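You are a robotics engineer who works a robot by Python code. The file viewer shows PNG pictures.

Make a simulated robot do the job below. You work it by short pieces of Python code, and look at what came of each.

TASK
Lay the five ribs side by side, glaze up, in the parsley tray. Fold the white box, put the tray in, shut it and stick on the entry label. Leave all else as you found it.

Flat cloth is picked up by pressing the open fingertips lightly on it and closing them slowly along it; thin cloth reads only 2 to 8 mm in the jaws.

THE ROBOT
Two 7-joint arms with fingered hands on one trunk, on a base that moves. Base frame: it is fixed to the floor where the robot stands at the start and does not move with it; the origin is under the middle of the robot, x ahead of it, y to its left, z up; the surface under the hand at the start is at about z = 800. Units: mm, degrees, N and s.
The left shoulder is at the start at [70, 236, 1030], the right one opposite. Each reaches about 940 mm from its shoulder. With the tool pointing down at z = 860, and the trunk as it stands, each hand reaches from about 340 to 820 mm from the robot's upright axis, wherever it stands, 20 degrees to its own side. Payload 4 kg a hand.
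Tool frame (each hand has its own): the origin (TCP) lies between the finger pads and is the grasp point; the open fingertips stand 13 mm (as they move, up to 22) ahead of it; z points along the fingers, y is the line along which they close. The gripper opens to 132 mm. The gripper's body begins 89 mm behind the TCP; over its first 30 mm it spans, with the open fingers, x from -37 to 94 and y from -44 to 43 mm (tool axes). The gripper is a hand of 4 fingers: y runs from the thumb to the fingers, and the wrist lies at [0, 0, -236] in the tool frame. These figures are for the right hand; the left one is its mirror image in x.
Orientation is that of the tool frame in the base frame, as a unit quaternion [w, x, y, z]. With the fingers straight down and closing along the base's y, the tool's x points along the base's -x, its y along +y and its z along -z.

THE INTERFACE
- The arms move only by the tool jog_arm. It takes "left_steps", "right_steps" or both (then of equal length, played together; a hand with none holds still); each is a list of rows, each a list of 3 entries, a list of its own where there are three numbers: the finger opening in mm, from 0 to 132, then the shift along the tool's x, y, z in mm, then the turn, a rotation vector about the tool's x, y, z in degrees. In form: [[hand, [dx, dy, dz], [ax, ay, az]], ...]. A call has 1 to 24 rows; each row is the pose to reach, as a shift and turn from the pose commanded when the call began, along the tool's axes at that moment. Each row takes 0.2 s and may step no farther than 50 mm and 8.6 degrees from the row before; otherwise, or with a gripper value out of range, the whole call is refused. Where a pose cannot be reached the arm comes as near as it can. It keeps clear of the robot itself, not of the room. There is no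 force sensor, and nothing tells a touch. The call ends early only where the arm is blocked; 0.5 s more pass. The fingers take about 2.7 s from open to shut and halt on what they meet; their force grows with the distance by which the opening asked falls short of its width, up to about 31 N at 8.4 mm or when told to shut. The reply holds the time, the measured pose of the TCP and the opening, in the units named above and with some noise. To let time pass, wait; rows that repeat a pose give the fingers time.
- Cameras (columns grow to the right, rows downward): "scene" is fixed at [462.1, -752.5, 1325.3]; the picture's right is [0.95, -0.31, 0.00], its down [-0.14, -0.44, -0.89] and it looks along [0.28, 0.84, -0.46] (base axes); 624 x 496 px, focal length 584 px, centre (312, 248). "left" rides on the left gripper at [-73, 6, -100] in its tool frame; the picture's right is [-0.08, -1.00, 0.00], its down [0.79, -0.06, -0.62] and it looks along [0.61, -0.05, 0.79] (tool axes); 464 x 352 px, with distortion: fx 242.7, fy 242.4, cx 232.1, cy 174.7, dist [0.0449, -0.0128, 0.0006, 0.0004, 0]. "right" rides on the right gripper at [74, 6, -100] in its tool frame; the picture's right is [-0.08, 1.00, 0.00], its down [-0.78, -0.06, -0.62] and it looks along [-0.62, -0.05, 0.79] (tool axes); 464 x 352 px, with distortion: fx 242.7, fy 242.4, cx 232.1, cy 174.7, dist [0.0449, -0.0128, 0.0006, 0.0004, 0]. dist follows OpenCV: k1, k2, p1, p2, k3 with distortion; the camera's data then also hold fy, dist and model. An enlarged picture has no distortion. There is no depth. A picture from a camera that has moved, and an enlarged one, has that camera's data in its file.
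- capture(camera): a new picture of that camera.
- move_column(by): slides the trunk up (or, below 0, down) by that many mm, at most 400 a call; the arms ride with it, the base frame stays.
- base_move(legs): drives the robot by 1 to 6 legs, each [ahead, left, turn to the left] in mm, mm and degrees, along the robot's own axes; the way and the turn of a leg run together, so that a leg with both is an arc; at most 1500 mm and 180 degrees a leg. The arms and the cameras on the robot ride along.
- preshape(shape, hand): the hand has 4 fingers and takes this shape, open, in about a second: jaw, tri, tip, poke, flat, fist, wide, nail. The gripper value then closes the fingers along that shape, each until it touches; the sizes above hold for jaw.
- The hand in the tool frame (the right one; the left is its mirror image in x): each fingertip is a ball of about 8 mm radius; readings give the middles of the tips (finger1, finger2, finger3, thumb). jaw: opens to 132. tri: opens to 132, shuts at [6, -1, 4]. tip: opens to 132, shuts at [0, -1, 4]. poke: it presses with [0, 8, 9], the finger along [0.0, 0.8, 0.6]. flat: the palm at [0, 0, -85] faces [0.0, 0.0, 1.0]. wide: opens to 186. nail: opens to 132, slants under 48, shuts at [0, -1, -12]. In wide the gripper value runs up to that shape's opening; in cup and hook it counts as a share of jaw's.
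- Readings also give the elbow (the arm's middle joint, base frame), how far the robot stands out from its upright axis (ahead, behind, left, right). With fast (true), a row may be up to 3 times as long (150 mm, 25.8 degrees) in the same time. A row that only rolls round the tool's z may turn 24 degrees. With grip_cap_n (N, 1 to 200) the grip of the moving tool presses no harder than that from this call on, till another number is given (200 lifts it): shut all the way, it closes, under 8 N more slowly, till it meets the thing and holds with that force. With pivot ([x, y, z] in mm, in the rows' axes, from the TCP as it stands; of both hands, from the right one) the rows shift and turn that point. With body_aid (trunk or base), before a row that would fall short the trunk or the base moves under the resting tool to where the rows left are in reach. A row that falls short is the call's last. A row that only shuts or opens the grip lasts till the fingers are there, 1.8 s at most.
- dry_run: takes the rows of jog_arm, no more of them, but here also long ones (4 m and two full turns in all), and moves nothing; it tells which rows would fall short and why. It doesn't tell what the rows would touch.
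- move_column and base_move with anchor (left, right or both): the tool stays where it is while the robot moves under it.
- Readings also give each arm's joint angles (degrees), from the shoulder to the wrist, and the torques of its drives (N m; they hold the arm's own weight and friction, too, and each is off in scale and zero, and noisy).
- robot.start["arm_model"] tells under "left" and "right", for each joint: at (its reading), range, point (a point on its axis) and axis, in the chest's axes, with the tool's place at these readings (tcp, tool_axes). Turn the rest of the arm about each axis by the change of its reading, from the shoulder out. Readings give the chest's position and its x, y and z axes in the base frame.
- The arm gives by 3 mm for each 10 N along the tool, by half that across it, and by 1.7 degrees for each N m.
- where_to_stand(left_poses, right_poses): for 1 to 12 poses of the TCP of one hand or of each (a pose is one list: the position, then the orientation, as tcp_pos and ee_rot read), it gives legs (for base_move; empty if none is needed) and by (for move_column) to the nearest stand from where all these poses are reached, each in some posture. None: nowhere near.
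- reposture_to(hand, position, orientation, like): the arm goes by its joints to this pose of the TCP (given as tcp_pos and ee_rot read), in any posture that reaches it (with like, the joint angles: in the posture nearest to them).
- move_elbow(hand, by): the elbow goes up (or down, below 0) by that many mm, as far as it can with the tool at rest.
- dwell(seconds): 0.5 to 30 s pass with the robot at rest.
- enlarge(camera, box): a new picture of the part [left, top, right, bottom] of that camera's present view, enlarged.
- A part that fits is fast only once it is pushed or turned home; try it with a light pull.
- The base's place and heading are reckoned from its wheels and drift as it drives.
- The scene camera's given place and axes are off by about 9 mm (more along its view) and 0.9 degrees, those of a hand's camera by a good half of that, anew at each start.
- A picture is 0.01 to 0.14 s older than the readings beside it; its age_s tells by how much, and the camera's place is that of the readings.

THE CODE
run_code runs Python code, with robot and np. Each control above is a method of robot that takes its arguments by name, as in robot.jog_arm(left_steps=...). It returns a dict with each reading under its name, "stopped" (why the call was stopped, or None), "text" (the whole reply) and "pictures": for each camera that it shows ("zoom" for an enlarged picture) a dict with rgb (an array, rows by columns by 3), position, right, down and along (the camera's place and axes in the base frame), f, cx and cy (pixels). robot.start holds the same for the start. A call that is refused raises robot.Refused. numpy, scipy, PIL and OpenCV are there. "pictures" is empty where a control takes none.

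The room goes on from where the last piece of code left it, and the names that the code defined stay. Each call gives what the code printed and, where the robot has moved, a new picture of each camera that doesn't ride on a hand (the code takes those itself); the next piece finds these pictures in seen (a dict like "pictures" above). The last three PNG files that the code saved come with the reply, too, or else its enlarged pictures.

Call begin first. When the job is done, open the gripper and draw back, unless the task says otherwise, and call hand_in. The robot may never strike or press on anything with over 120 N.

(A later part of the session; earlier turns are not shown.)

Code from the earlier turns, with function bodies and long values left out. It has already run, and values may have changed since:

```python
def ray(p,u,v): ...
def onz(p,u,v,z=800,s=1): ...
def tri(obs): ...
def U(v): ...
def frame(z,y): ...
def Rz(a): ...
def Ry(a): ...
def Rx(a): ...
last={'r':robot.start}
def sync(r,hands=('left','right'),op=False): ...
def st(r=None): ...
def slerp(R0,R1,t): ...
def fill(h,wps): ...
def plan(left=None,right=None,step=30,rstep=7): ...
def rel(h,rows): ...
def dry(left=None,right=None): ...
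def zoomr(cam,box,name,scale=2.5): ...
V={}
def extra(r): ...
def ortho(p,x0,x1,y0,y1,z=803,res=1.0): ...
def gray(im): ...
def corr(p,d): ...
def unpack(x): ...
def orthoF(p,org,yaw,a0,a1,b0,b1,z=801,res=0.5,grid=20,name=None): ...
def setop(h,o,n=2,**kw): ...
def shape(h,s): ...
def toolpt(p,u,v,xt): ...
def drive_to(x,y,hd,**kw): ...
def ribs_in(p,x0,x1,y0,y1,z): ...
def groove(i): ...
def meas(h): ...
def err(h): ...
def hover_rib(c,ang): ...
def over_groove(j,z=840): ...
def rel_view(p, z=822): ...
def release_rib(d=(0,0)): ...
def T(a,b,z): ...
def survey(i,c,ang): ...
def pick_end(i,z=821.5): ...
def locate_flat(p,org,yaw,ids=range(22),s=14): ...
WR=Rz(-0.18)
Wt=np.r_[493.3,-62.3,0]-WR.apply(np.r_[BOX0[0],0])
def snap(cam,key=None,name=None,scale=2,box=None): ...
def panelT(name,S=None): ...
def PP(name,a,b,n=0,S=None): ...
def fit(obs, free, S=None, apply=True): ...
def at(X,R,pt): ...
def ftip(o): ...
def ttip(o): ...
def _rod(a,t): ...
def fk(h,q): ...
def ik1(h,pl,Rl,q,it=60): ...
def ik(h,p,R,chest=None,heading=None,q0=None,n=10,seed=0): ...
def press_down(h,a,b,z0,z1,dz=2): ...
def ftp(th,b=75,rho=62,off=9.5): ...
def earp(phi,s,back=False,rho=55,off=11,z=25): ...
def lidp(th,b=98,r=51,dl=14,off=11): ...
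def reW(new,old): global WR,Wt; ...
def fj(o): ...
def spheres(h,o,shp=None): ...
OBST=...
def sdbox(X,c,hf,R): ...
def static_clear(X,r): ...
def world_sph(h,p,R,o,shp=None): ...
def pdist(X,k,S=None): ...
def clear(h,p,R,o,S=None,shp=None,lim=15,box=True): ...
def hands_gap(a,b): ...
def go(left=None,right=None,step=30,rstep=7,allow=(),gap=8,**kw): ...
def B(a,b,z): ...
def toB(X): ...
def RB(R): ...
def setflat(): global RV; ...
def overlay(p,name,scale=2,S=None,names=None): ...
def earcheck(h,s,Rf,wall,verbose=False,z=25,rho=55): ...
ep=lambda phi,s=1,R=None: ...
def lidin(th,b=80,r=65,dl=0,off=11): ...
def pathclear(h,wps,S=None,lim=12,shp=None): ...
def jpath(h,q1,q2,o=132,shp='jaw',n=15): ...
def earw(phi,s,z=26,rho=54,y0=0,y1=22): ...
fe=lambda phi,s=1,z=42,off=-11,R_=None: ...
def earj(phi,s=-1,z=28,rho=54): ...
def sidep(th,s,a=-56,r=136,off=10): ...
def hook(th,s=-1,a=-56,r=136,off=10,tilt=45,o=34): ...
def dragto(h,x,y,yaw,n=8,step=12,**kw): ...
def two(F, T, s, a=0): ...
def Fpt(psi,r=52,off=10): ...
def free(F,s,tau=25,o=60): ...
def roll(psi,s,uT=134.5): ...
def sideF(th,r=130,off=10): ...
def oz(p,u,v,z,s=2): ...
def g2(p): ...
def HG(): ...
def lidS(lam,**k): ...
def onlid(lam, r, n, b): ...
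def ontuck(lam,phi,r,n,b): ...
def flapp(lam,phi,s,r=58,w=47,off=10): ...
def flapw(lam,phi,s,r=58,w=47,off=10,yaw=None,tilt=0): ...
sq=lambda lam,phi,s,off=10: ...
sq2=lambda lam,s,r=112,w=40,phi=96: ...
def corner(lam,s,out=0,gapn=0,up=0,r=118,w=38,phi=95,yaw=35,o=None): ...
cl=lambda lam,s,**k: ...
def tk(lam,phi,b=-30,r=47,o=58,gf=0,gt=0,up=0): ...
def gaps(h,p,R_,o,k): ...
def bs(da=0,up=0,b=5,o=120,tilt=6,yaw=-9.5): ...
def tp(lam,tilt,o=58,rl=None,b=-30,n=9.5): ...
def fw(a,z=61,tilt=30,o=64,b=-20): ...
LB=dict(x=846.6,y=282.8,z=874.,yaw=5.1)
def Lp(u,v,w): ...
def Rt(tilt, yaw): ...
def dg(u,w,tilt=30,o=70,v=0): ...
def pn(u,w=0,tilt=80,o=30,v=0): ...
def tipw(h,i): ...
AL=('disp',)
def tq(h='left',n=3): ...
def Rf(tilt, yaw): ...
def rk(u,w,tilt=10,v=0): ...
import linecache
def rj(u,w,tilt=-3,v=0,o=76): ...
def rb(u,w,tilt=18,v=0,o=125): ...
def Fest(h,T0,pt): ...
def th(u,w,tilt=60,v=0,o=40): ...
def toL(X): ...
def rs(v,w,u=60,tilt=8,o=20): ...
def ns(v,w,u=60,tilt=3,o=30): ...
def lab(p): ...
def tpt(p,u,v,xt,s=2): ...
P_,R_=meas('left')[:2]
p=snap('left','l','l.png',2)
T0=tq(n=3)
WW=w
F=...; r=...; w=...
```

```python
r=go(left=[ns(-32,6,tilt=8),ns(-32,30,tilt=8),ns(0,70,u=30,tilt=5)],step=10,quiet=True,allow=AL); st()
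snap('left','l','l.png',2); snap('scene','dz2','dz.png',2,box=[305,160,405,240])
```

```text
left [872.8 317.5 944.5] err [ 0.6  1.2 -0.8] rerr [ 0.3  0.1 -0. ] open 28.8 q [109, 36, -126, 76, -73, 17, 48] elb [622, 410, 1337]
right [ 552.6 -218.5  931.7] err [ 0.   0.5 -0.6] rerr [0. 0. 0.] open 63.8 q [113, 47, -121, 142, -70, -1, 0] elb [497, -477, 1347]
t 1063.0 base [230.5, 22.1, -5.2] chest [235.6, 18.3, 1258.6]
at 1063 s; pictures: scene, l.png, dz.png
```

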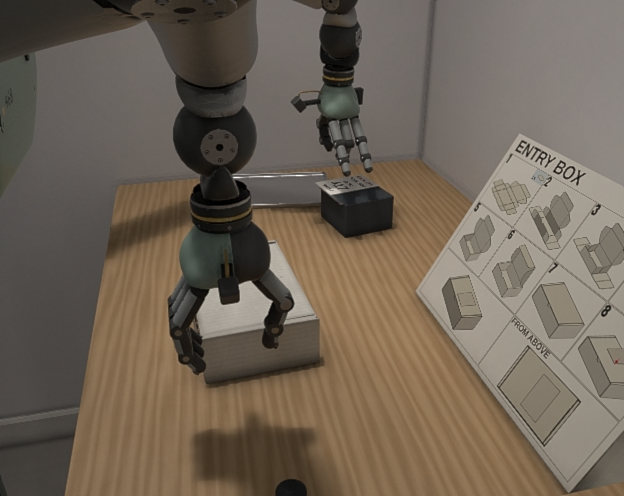

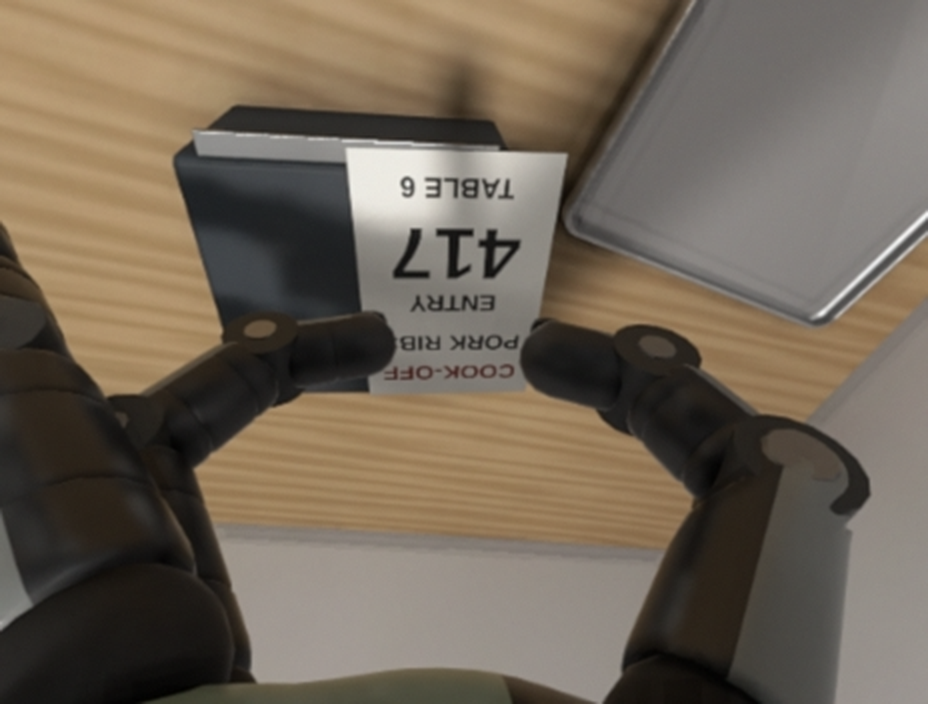

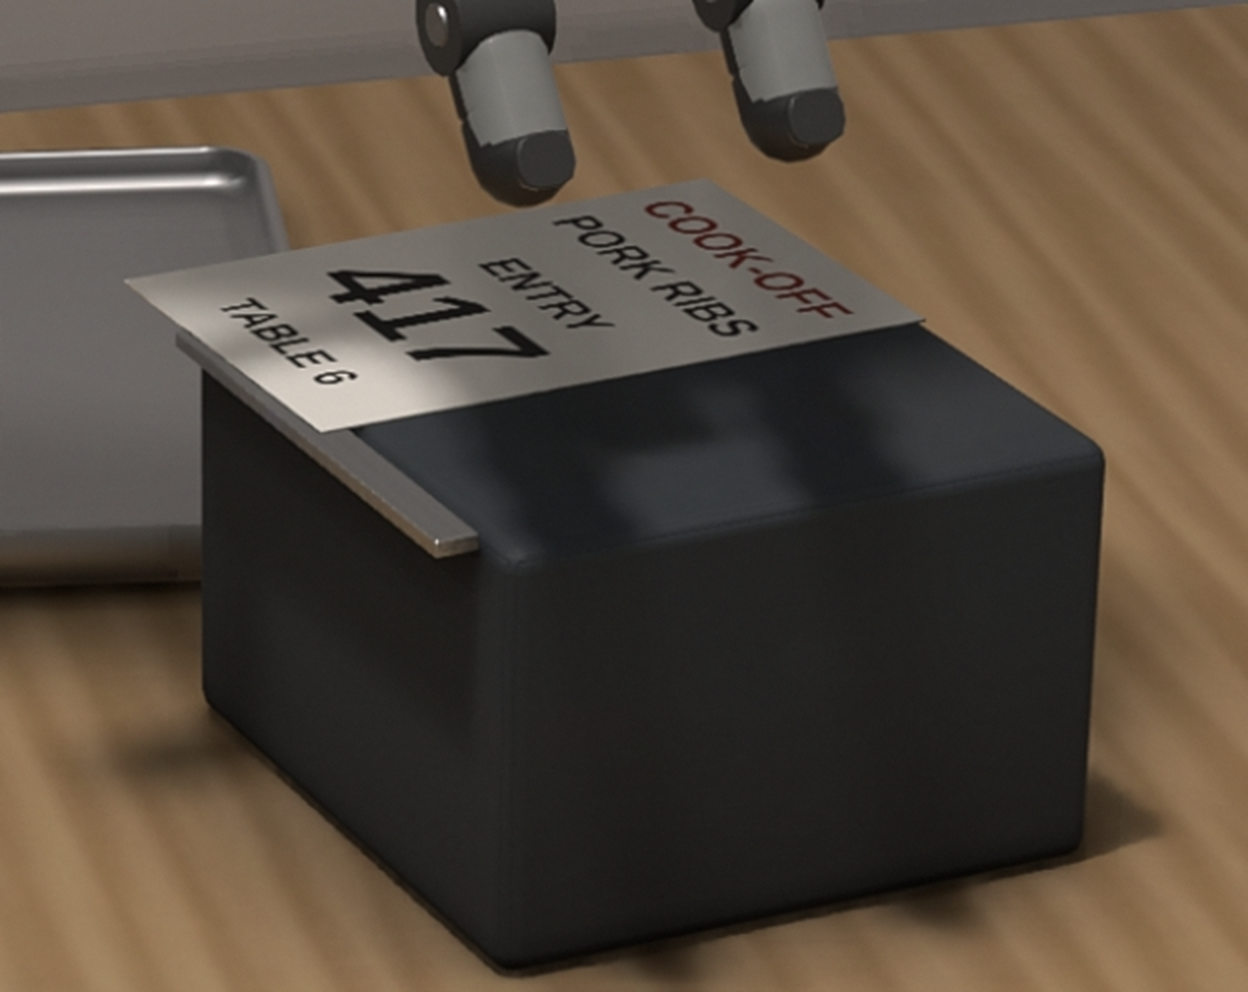

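```python
for uv in ((567,154),(346,148),(371,393),(526,389),(499,146),(194,129),(173,162)): print(np.round(toL(onz(V['l'],*uv,873.5,2)),1))
print([np.round(toL(onz(V['l'],*uv,801,2)),1) for uv in ((495,122),(236,106))])
def cp(u,v,w,tilt=84,o=22,yaw=0): R_=Rf(tilt,LB['yaw']+yaw); return (at(Lp(u,v,w),R_,np.array([0,-1,4.3])),R_,o)
for yw in (0,-20,-35):
    w=cp(15,62,2,yaw=yw); print(yw,clear('left',*w,shp='tip',lim=25),ik('left',*w[:2],q0=[76,65,-124,120,25,-61,89],n=1))
```

```text
[ 6.6 69.6  0. ]
[ 7.7 -7.3  0. ]
[121.9  -5.2   0. ]
[120.5  71.6   0. ]
[ 4.8 45.   0. ]
[  4.3 -54.6   0. ]
[ 15. -64.   0.]
[array([ 14.1,  54.4, -72.5]), array([ 13.4, -62.7, -72.5])]
0 {'disp': (-6, 't2'), 'table': (23, 't1')} [([-1, 54, -48, 104, 52, -20, 43], 32, [367, 511, 1037])]
-20 {'disp': (-3, 'tT'), 'table': (23, 't1')} [([17, 70, -73, 98, 48, -4, 64], 36, [406, 555, 1121])]
-35 {'disp': (-3, 'tT'), 'table': (23, 't1')} [([24, 72, -77, 90, 42, 15, 72], 42, [413, 560, 1139])]
at 1063 s; pictures: none, as the robot has not moved
```

```python
OBST['disp']=(list(WR.inv().apply(Lp(67,-4.5,-36)-Wt)),[53.5,58.8,36.5],LB['yaw']-np.degrees(WR.as_rotvec()[2])); print(OBST['disp'])
shape('left','tip'); setop('left',26,8); print(last['r']['left_fingertips'])
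W=[(Lp(0,40,90),Rf(15,LB['yaw']-45),26),cp(-45,75,40,tilt=55,o=26,yaw=-15),cp(-22,74,3,o=26,yaw=-15)]
pathclear('left',W,lim=25); print(clear('left',*cp(14,63,3,o=26,yaw=-15),lim=25))
r=go(left=W,step=20,quiet=True,allow=AL); st(); print(last['r']['left_fingertips'])
snap('left','l','l.png',2); snap('scene','dz2','dz.png',2,box=[285,155,365,219])
```

```text
([np.float64(906.546305112108), np.float64(297.59388351312674), np.float64(837.5)], [53.5, 58.8, 36.5], np.float64(5.22239510015576))
[[-23.3, 100.8, -11.3], [-0.3, 20.1, 5.8], [22.5, 102.3, -12.4], [-0.1, -23.2, 4.1]]
path 21 {'table': (23, 't1', 20)}
{'disp': (1, 'tT'), 'table': (23, 't1')}
left [813.1 362.3 876. ] err [ 1.2  0.3 -1.9] rerr [ 0.1  0.1 -0.3] open 24.6 q [50, 69, -122, 102, 70, -17, 66] elb [453, 555, 1151]
right [ 552.6 -218.1  931.8] err [ 0.   0.9 -0.5] rerr [0. 0. 0.] open 63.8 q [113, 47, -121, 142, -70, -1, 0] elb [501, -480, 1349]
t 1073.2 base [230.4, 22.1, -5.2] chest [233.8, 19.4, 1260.8]
[[-23.3, 100.8, -11.3], [-0.3, 20.1, 5.8], [22.5, 102.3, -12.4], [-0.1, -23.2, 4.1]]
at 1073 s; pictures: scene, l.png, dz.png
```

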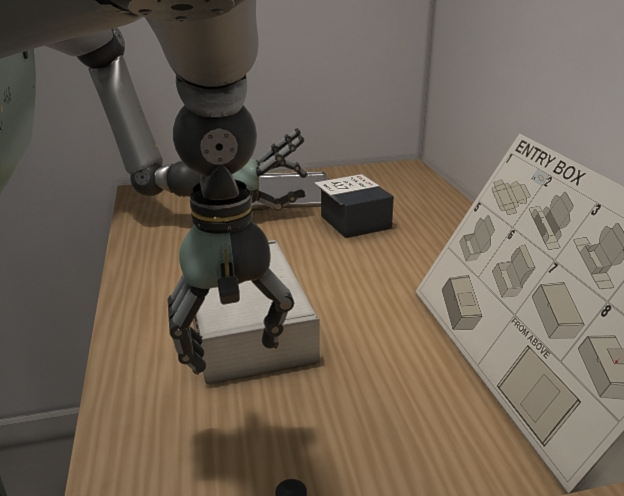

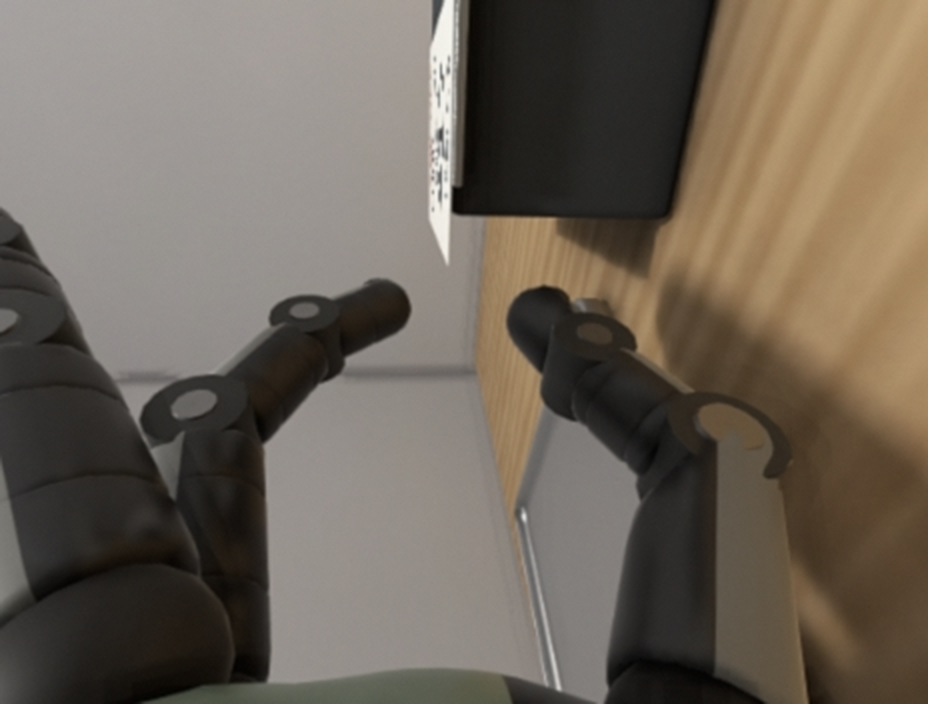

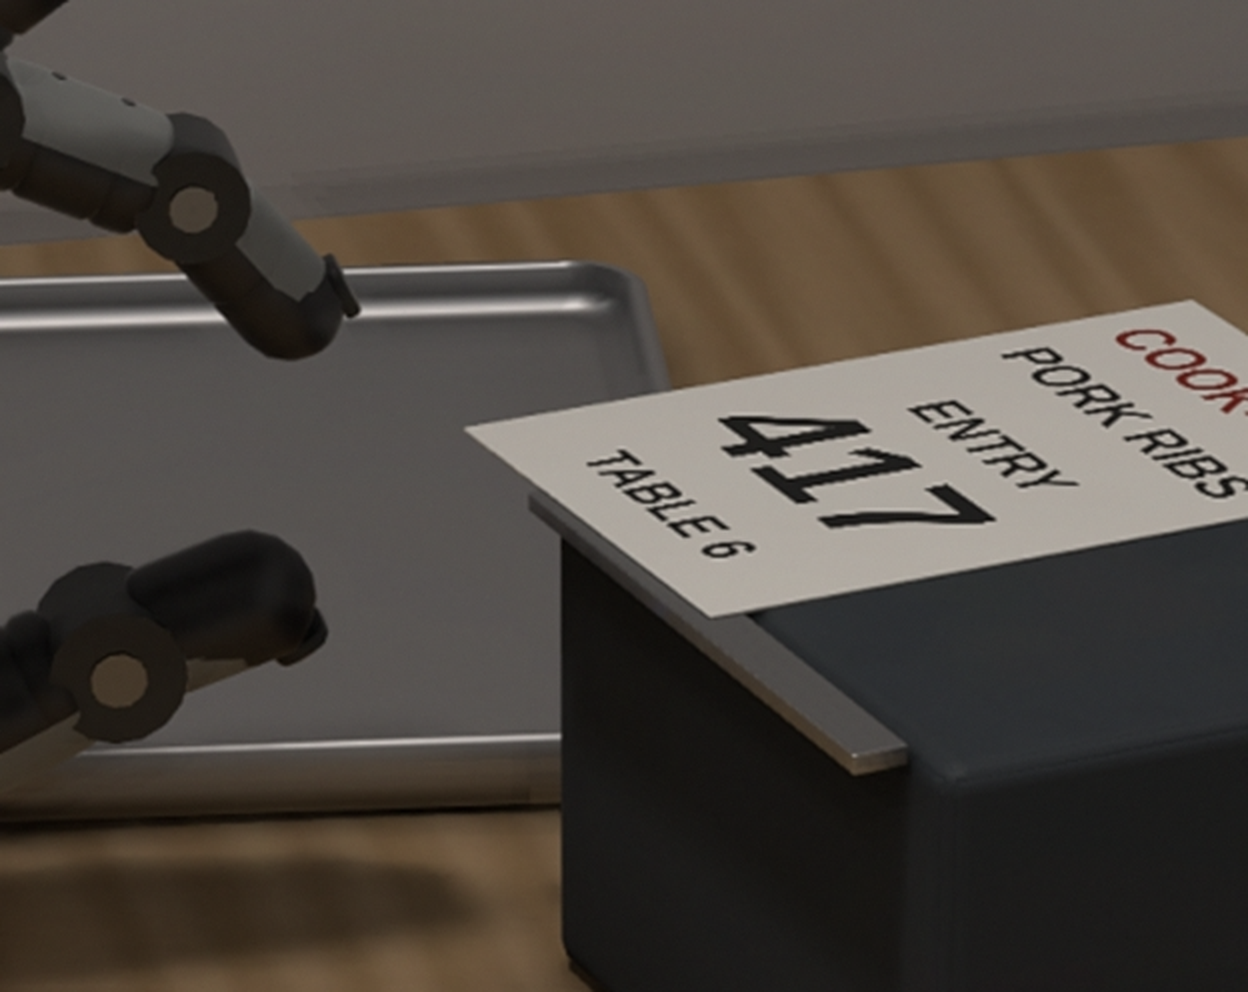

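```python
M,e1=tri([(V['l'],461,313,2),(V['dz2'],271,450,2)]); Cn,e2=tri([(V['l'],447,265,2),(V['dz2'],463,429,2)]); Dc,e3=tri([(V['l'],455,214,2),(V['dz2'],562,535,2)])
print(np.round(toL(M),1),e1,np.round(toL(Cn),1),e2,np.round(toL(Dc),1),e3,'reading',np.round(toL((tipw('left',1)+tipw('left',3))/2),1))
d=toL(Cn)-toL(M); print(d)
tgt=np.array([-22,74,3])+d+[7.5,-6.0,0]; print(tgt)
```

```text
[-18.6  73.8  -1.1] [1.5, 1.5] [ 7.1 66.7  0.5] [1.7, 1.7] [14.3 50.6 -6.1] [5.8, 5.8] reading [-20.3  73.8   0.4]
[25.721 -7.15   1.615]
[11.221 60.85   4.615]
at 1073 s; pictures: none, as the robot has not moved
```

```python
r=go(left=[cp(-5,65,4.3,o=26,yaw=-15)],step=5,quiet=True,allow=AL); T0=tq(n=3)
for u,v in ((5,62.5),(11.2,61)):
    r=go(left=[cp(u,v,4.3,o=26,yaw=-15)],step=3,quiet=True,allow=AL); print(u,v,Fest('left',T0,tipw('left',3)),np.round(toL((tipw('left',1)+tipw('left',3))/2),1))
snap('left','lz','lz.png',2,box=[160,90,300,230]); snap('scene','dz2','dz.png',2,box=[300,165,350,205])
```

```text
5 62.5 [-2.4  0.2  0.7] [ 6.3 63.3  1.1]
11.2 61 [-1.   0.1  0.4] [12.5 61.5  1.3]
at 1077 s; pictures: scene, lz.png, dz.png
```

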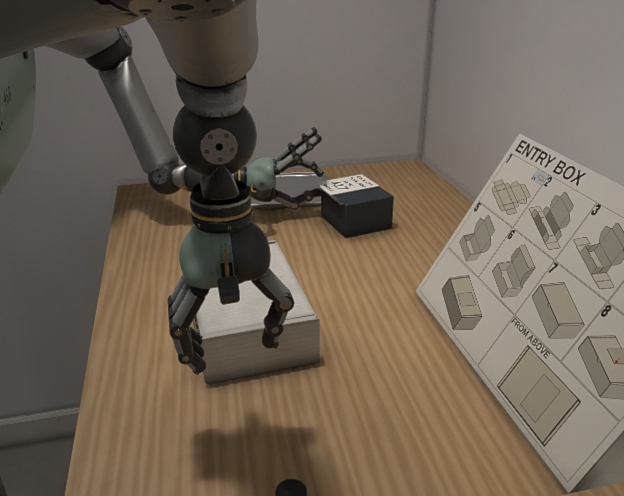

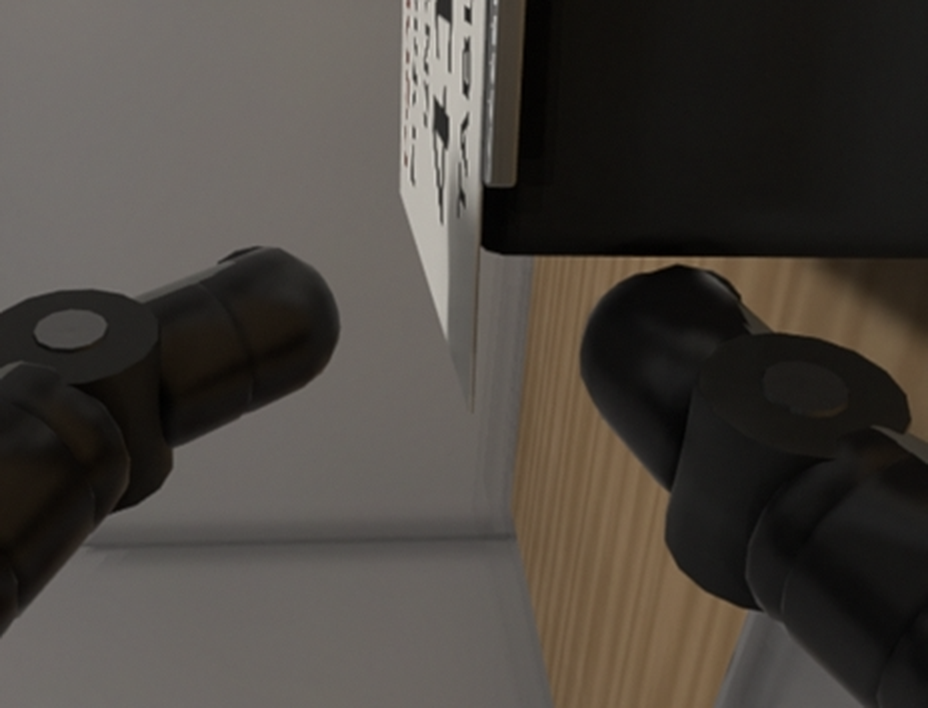

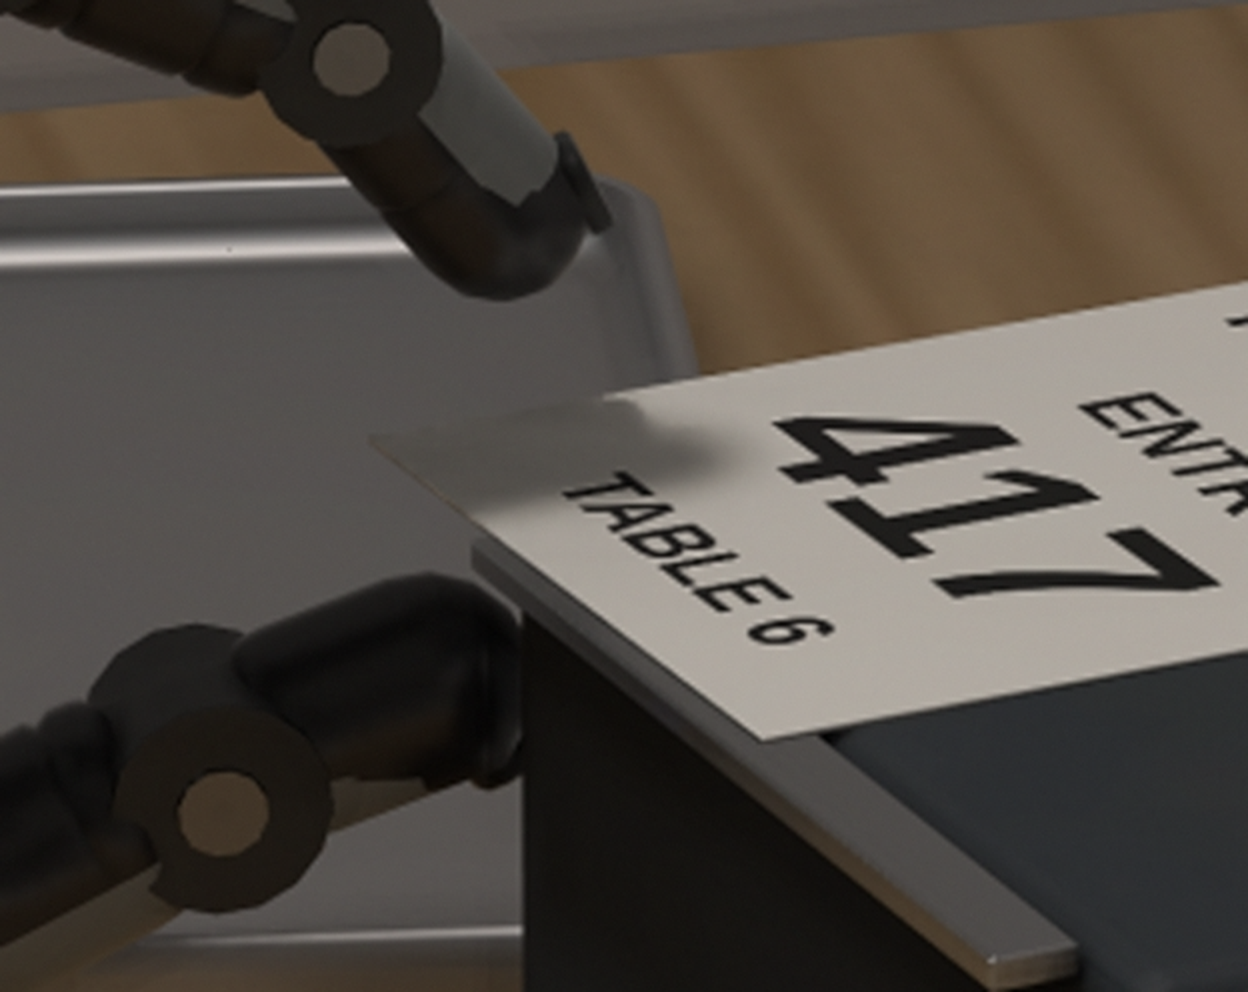

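```python
r=go(left=[cp(12,58.3,4.0,o=26,yaw=-15)],step=2,quiet=True,allow=AL); print(Fest('left',T0,tipw('left',3)),np.round(toL((tipw('left',1)+tipw('left',3))/2),1))
r=setop('left',8,3,grip_cap_n=7); print(r['left_opening'],r['left_fingertips'])
snap('left','lz','lz.png',2,box=[160,90,300,230]); snap('scene','dz2','dz.png',2,box=[300,165,350,205])
```

```text
[-3.   2.2  0.5] [13.6 61.2  0.5]
8.3 [[-23.6, 97.0, -7.6], [1.3, 13.8, 6.3], [22.6, 102.5, -13.0], [0.4, -12.4, 3.7]]
at 1079 s; pictures: scene, lz.png, dz.png
```

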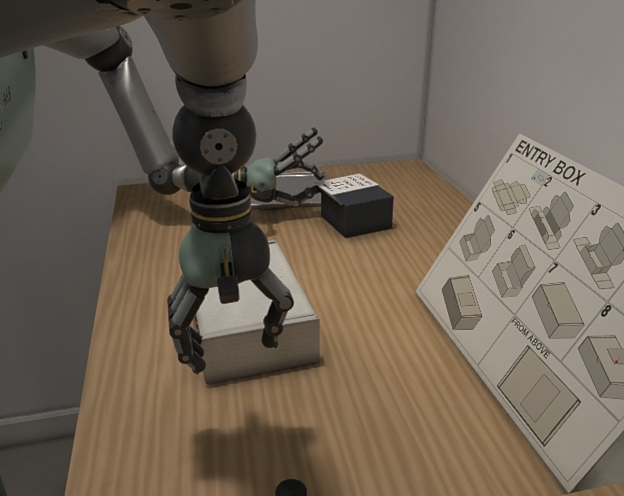

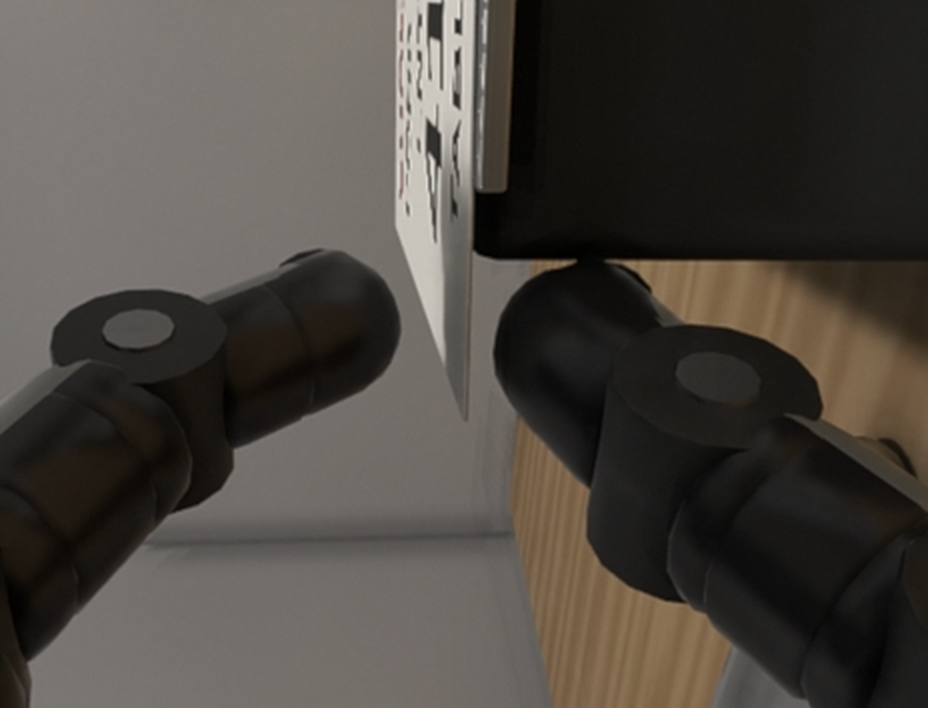

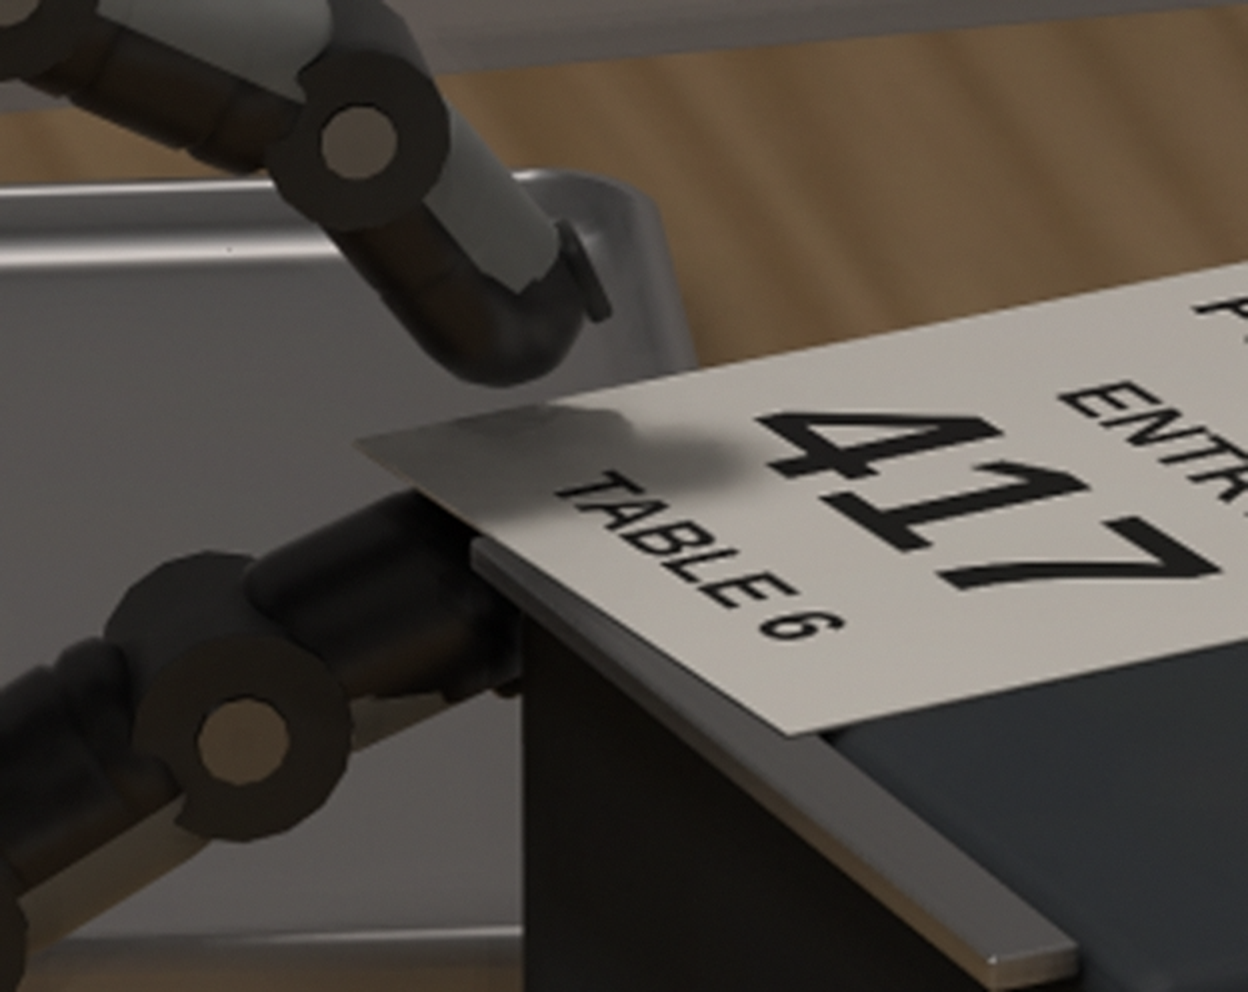

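```python
r=setop('left',0,4,grip_cap_n=7); print(r['left_opening'],r['left_fingertips'],Fest('left',T0,tipw('left',3)))
snap('left','lz','lz.png',2,box=[160,90,300,230]); snap('scene','dz2','dz.png',2,box=[300,160,400,240])
```

```text
0.1 [[-23.5, 86.7, 0.0], [0.4, 5.2, 3.2], [23.0, 92.1, -3.8], [-0.6, -9.2, 3.4]] [-2.8  4.2 -1.6]
at 1081 s; pictures: scene, lz.png, dz.png
```

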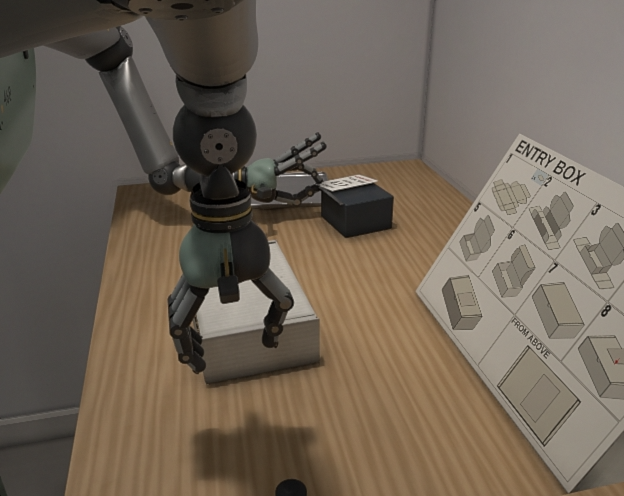

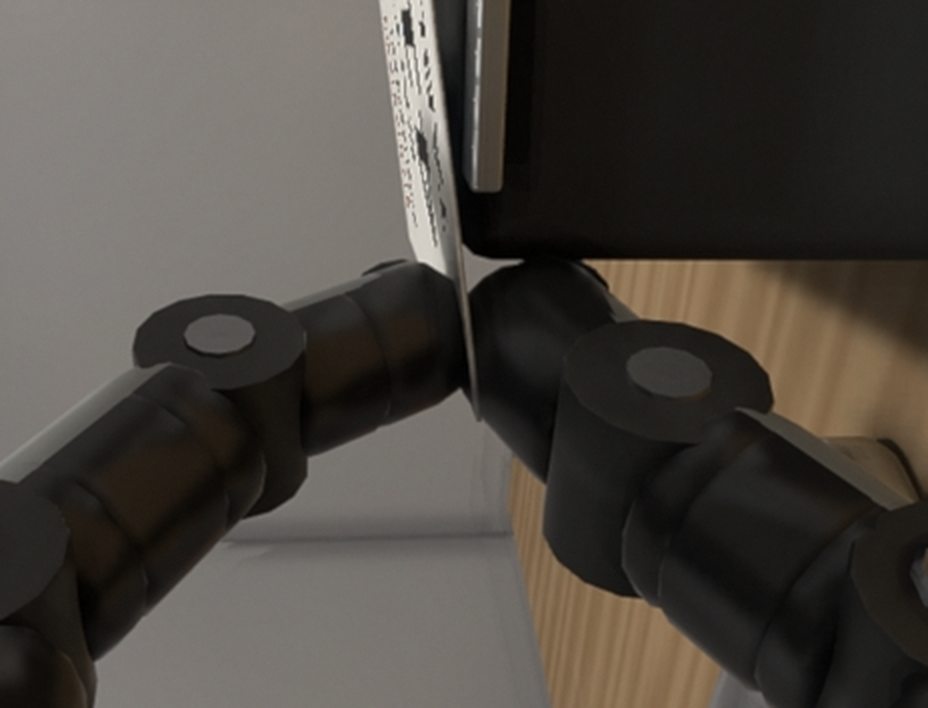

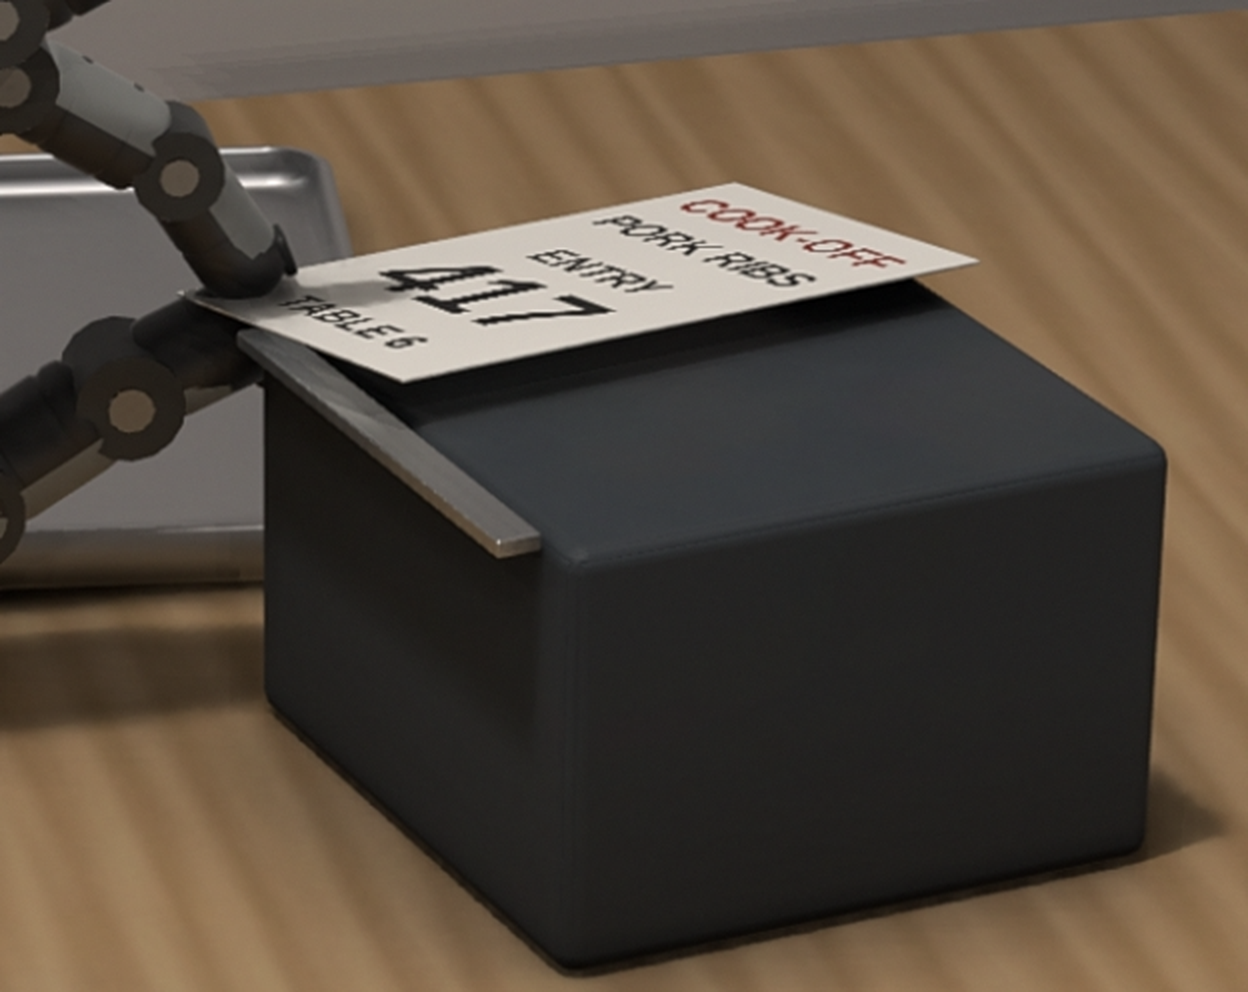

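```python
C_=lambda u,v,w,tilt=84,yaw=-15:cp(u,v,w,tilt=tilt,o=0,yaw=yaw)
r=go(left=[C_(9,61.5,6),C_(0,62,10),C_(-23,58,10),C_(-24,27,10)],step=3,quiet=True,allow=AL,grip_cap_n=7); print(last['r']['left_fingertips'])
snap('left','l','l.png',2); snap('scene','dz2','dz.png',2,box=[300,160,400,240])
```

```text
[[-22.8, 90.0, -3.5], [-0.2, 6.6, 4.4], [22.9, 90.4, -3.3], [-0.6, -9.2, 3.4]]
at 1086 s; pictures: scene, l.png, dz.png
```

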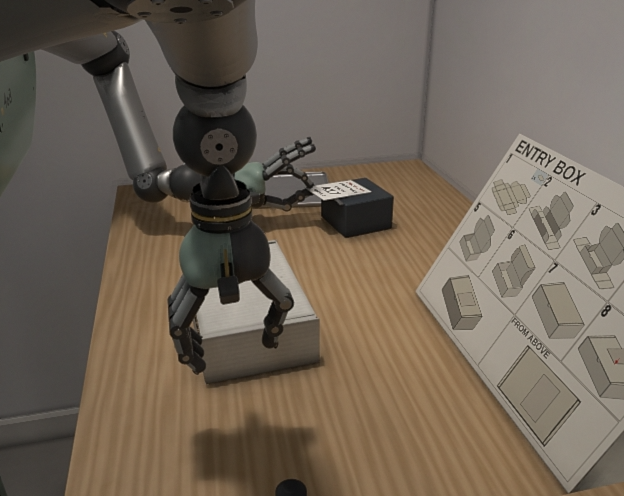

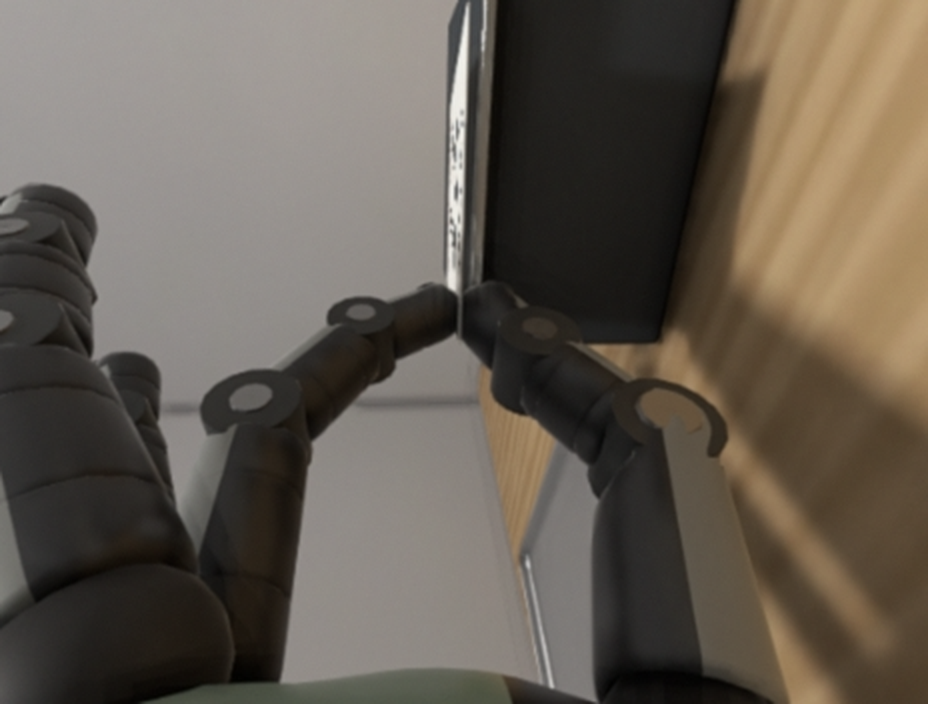

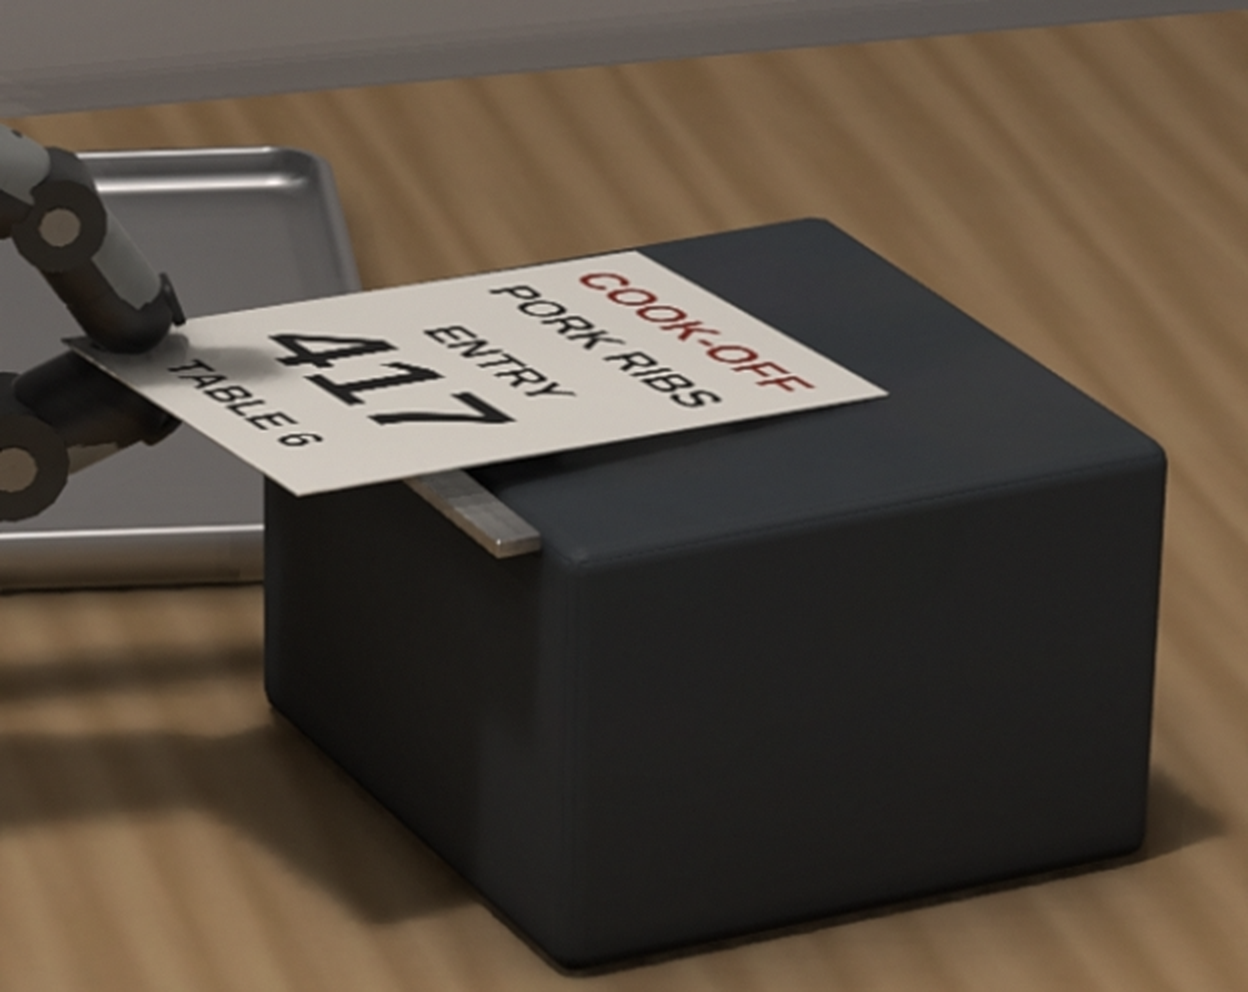

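```python
r=go(left=[C_(-25,26,4.5)],step=2,quiet=True,allow=AL)
snap('left','lz','lz.png',2,box=[160,40,320,200])
r=setop('left',26,5); print(r['left_opening'])
r=go(left=[cp(-65,36,4.5,o=26,yaw=-15)],step=6,quiet=True,allow=AL)
shape('left','jaw'); setop('left',28,8); print(last['r']['left_fingertips'])
snap('left','l','l.png',2); snap('scene','dz2','dz.png',2,box=[280,160,400,256])
```

```text
26.7
[[-22.6, 21.1, 4.9], [0.0, 21.7, 5.0], [22.5, 22.4, 5.4], [-0.1, -23.8, 3.8]]
at 1096 s; pictures: scene, lz.png, l.png, dz.png
```

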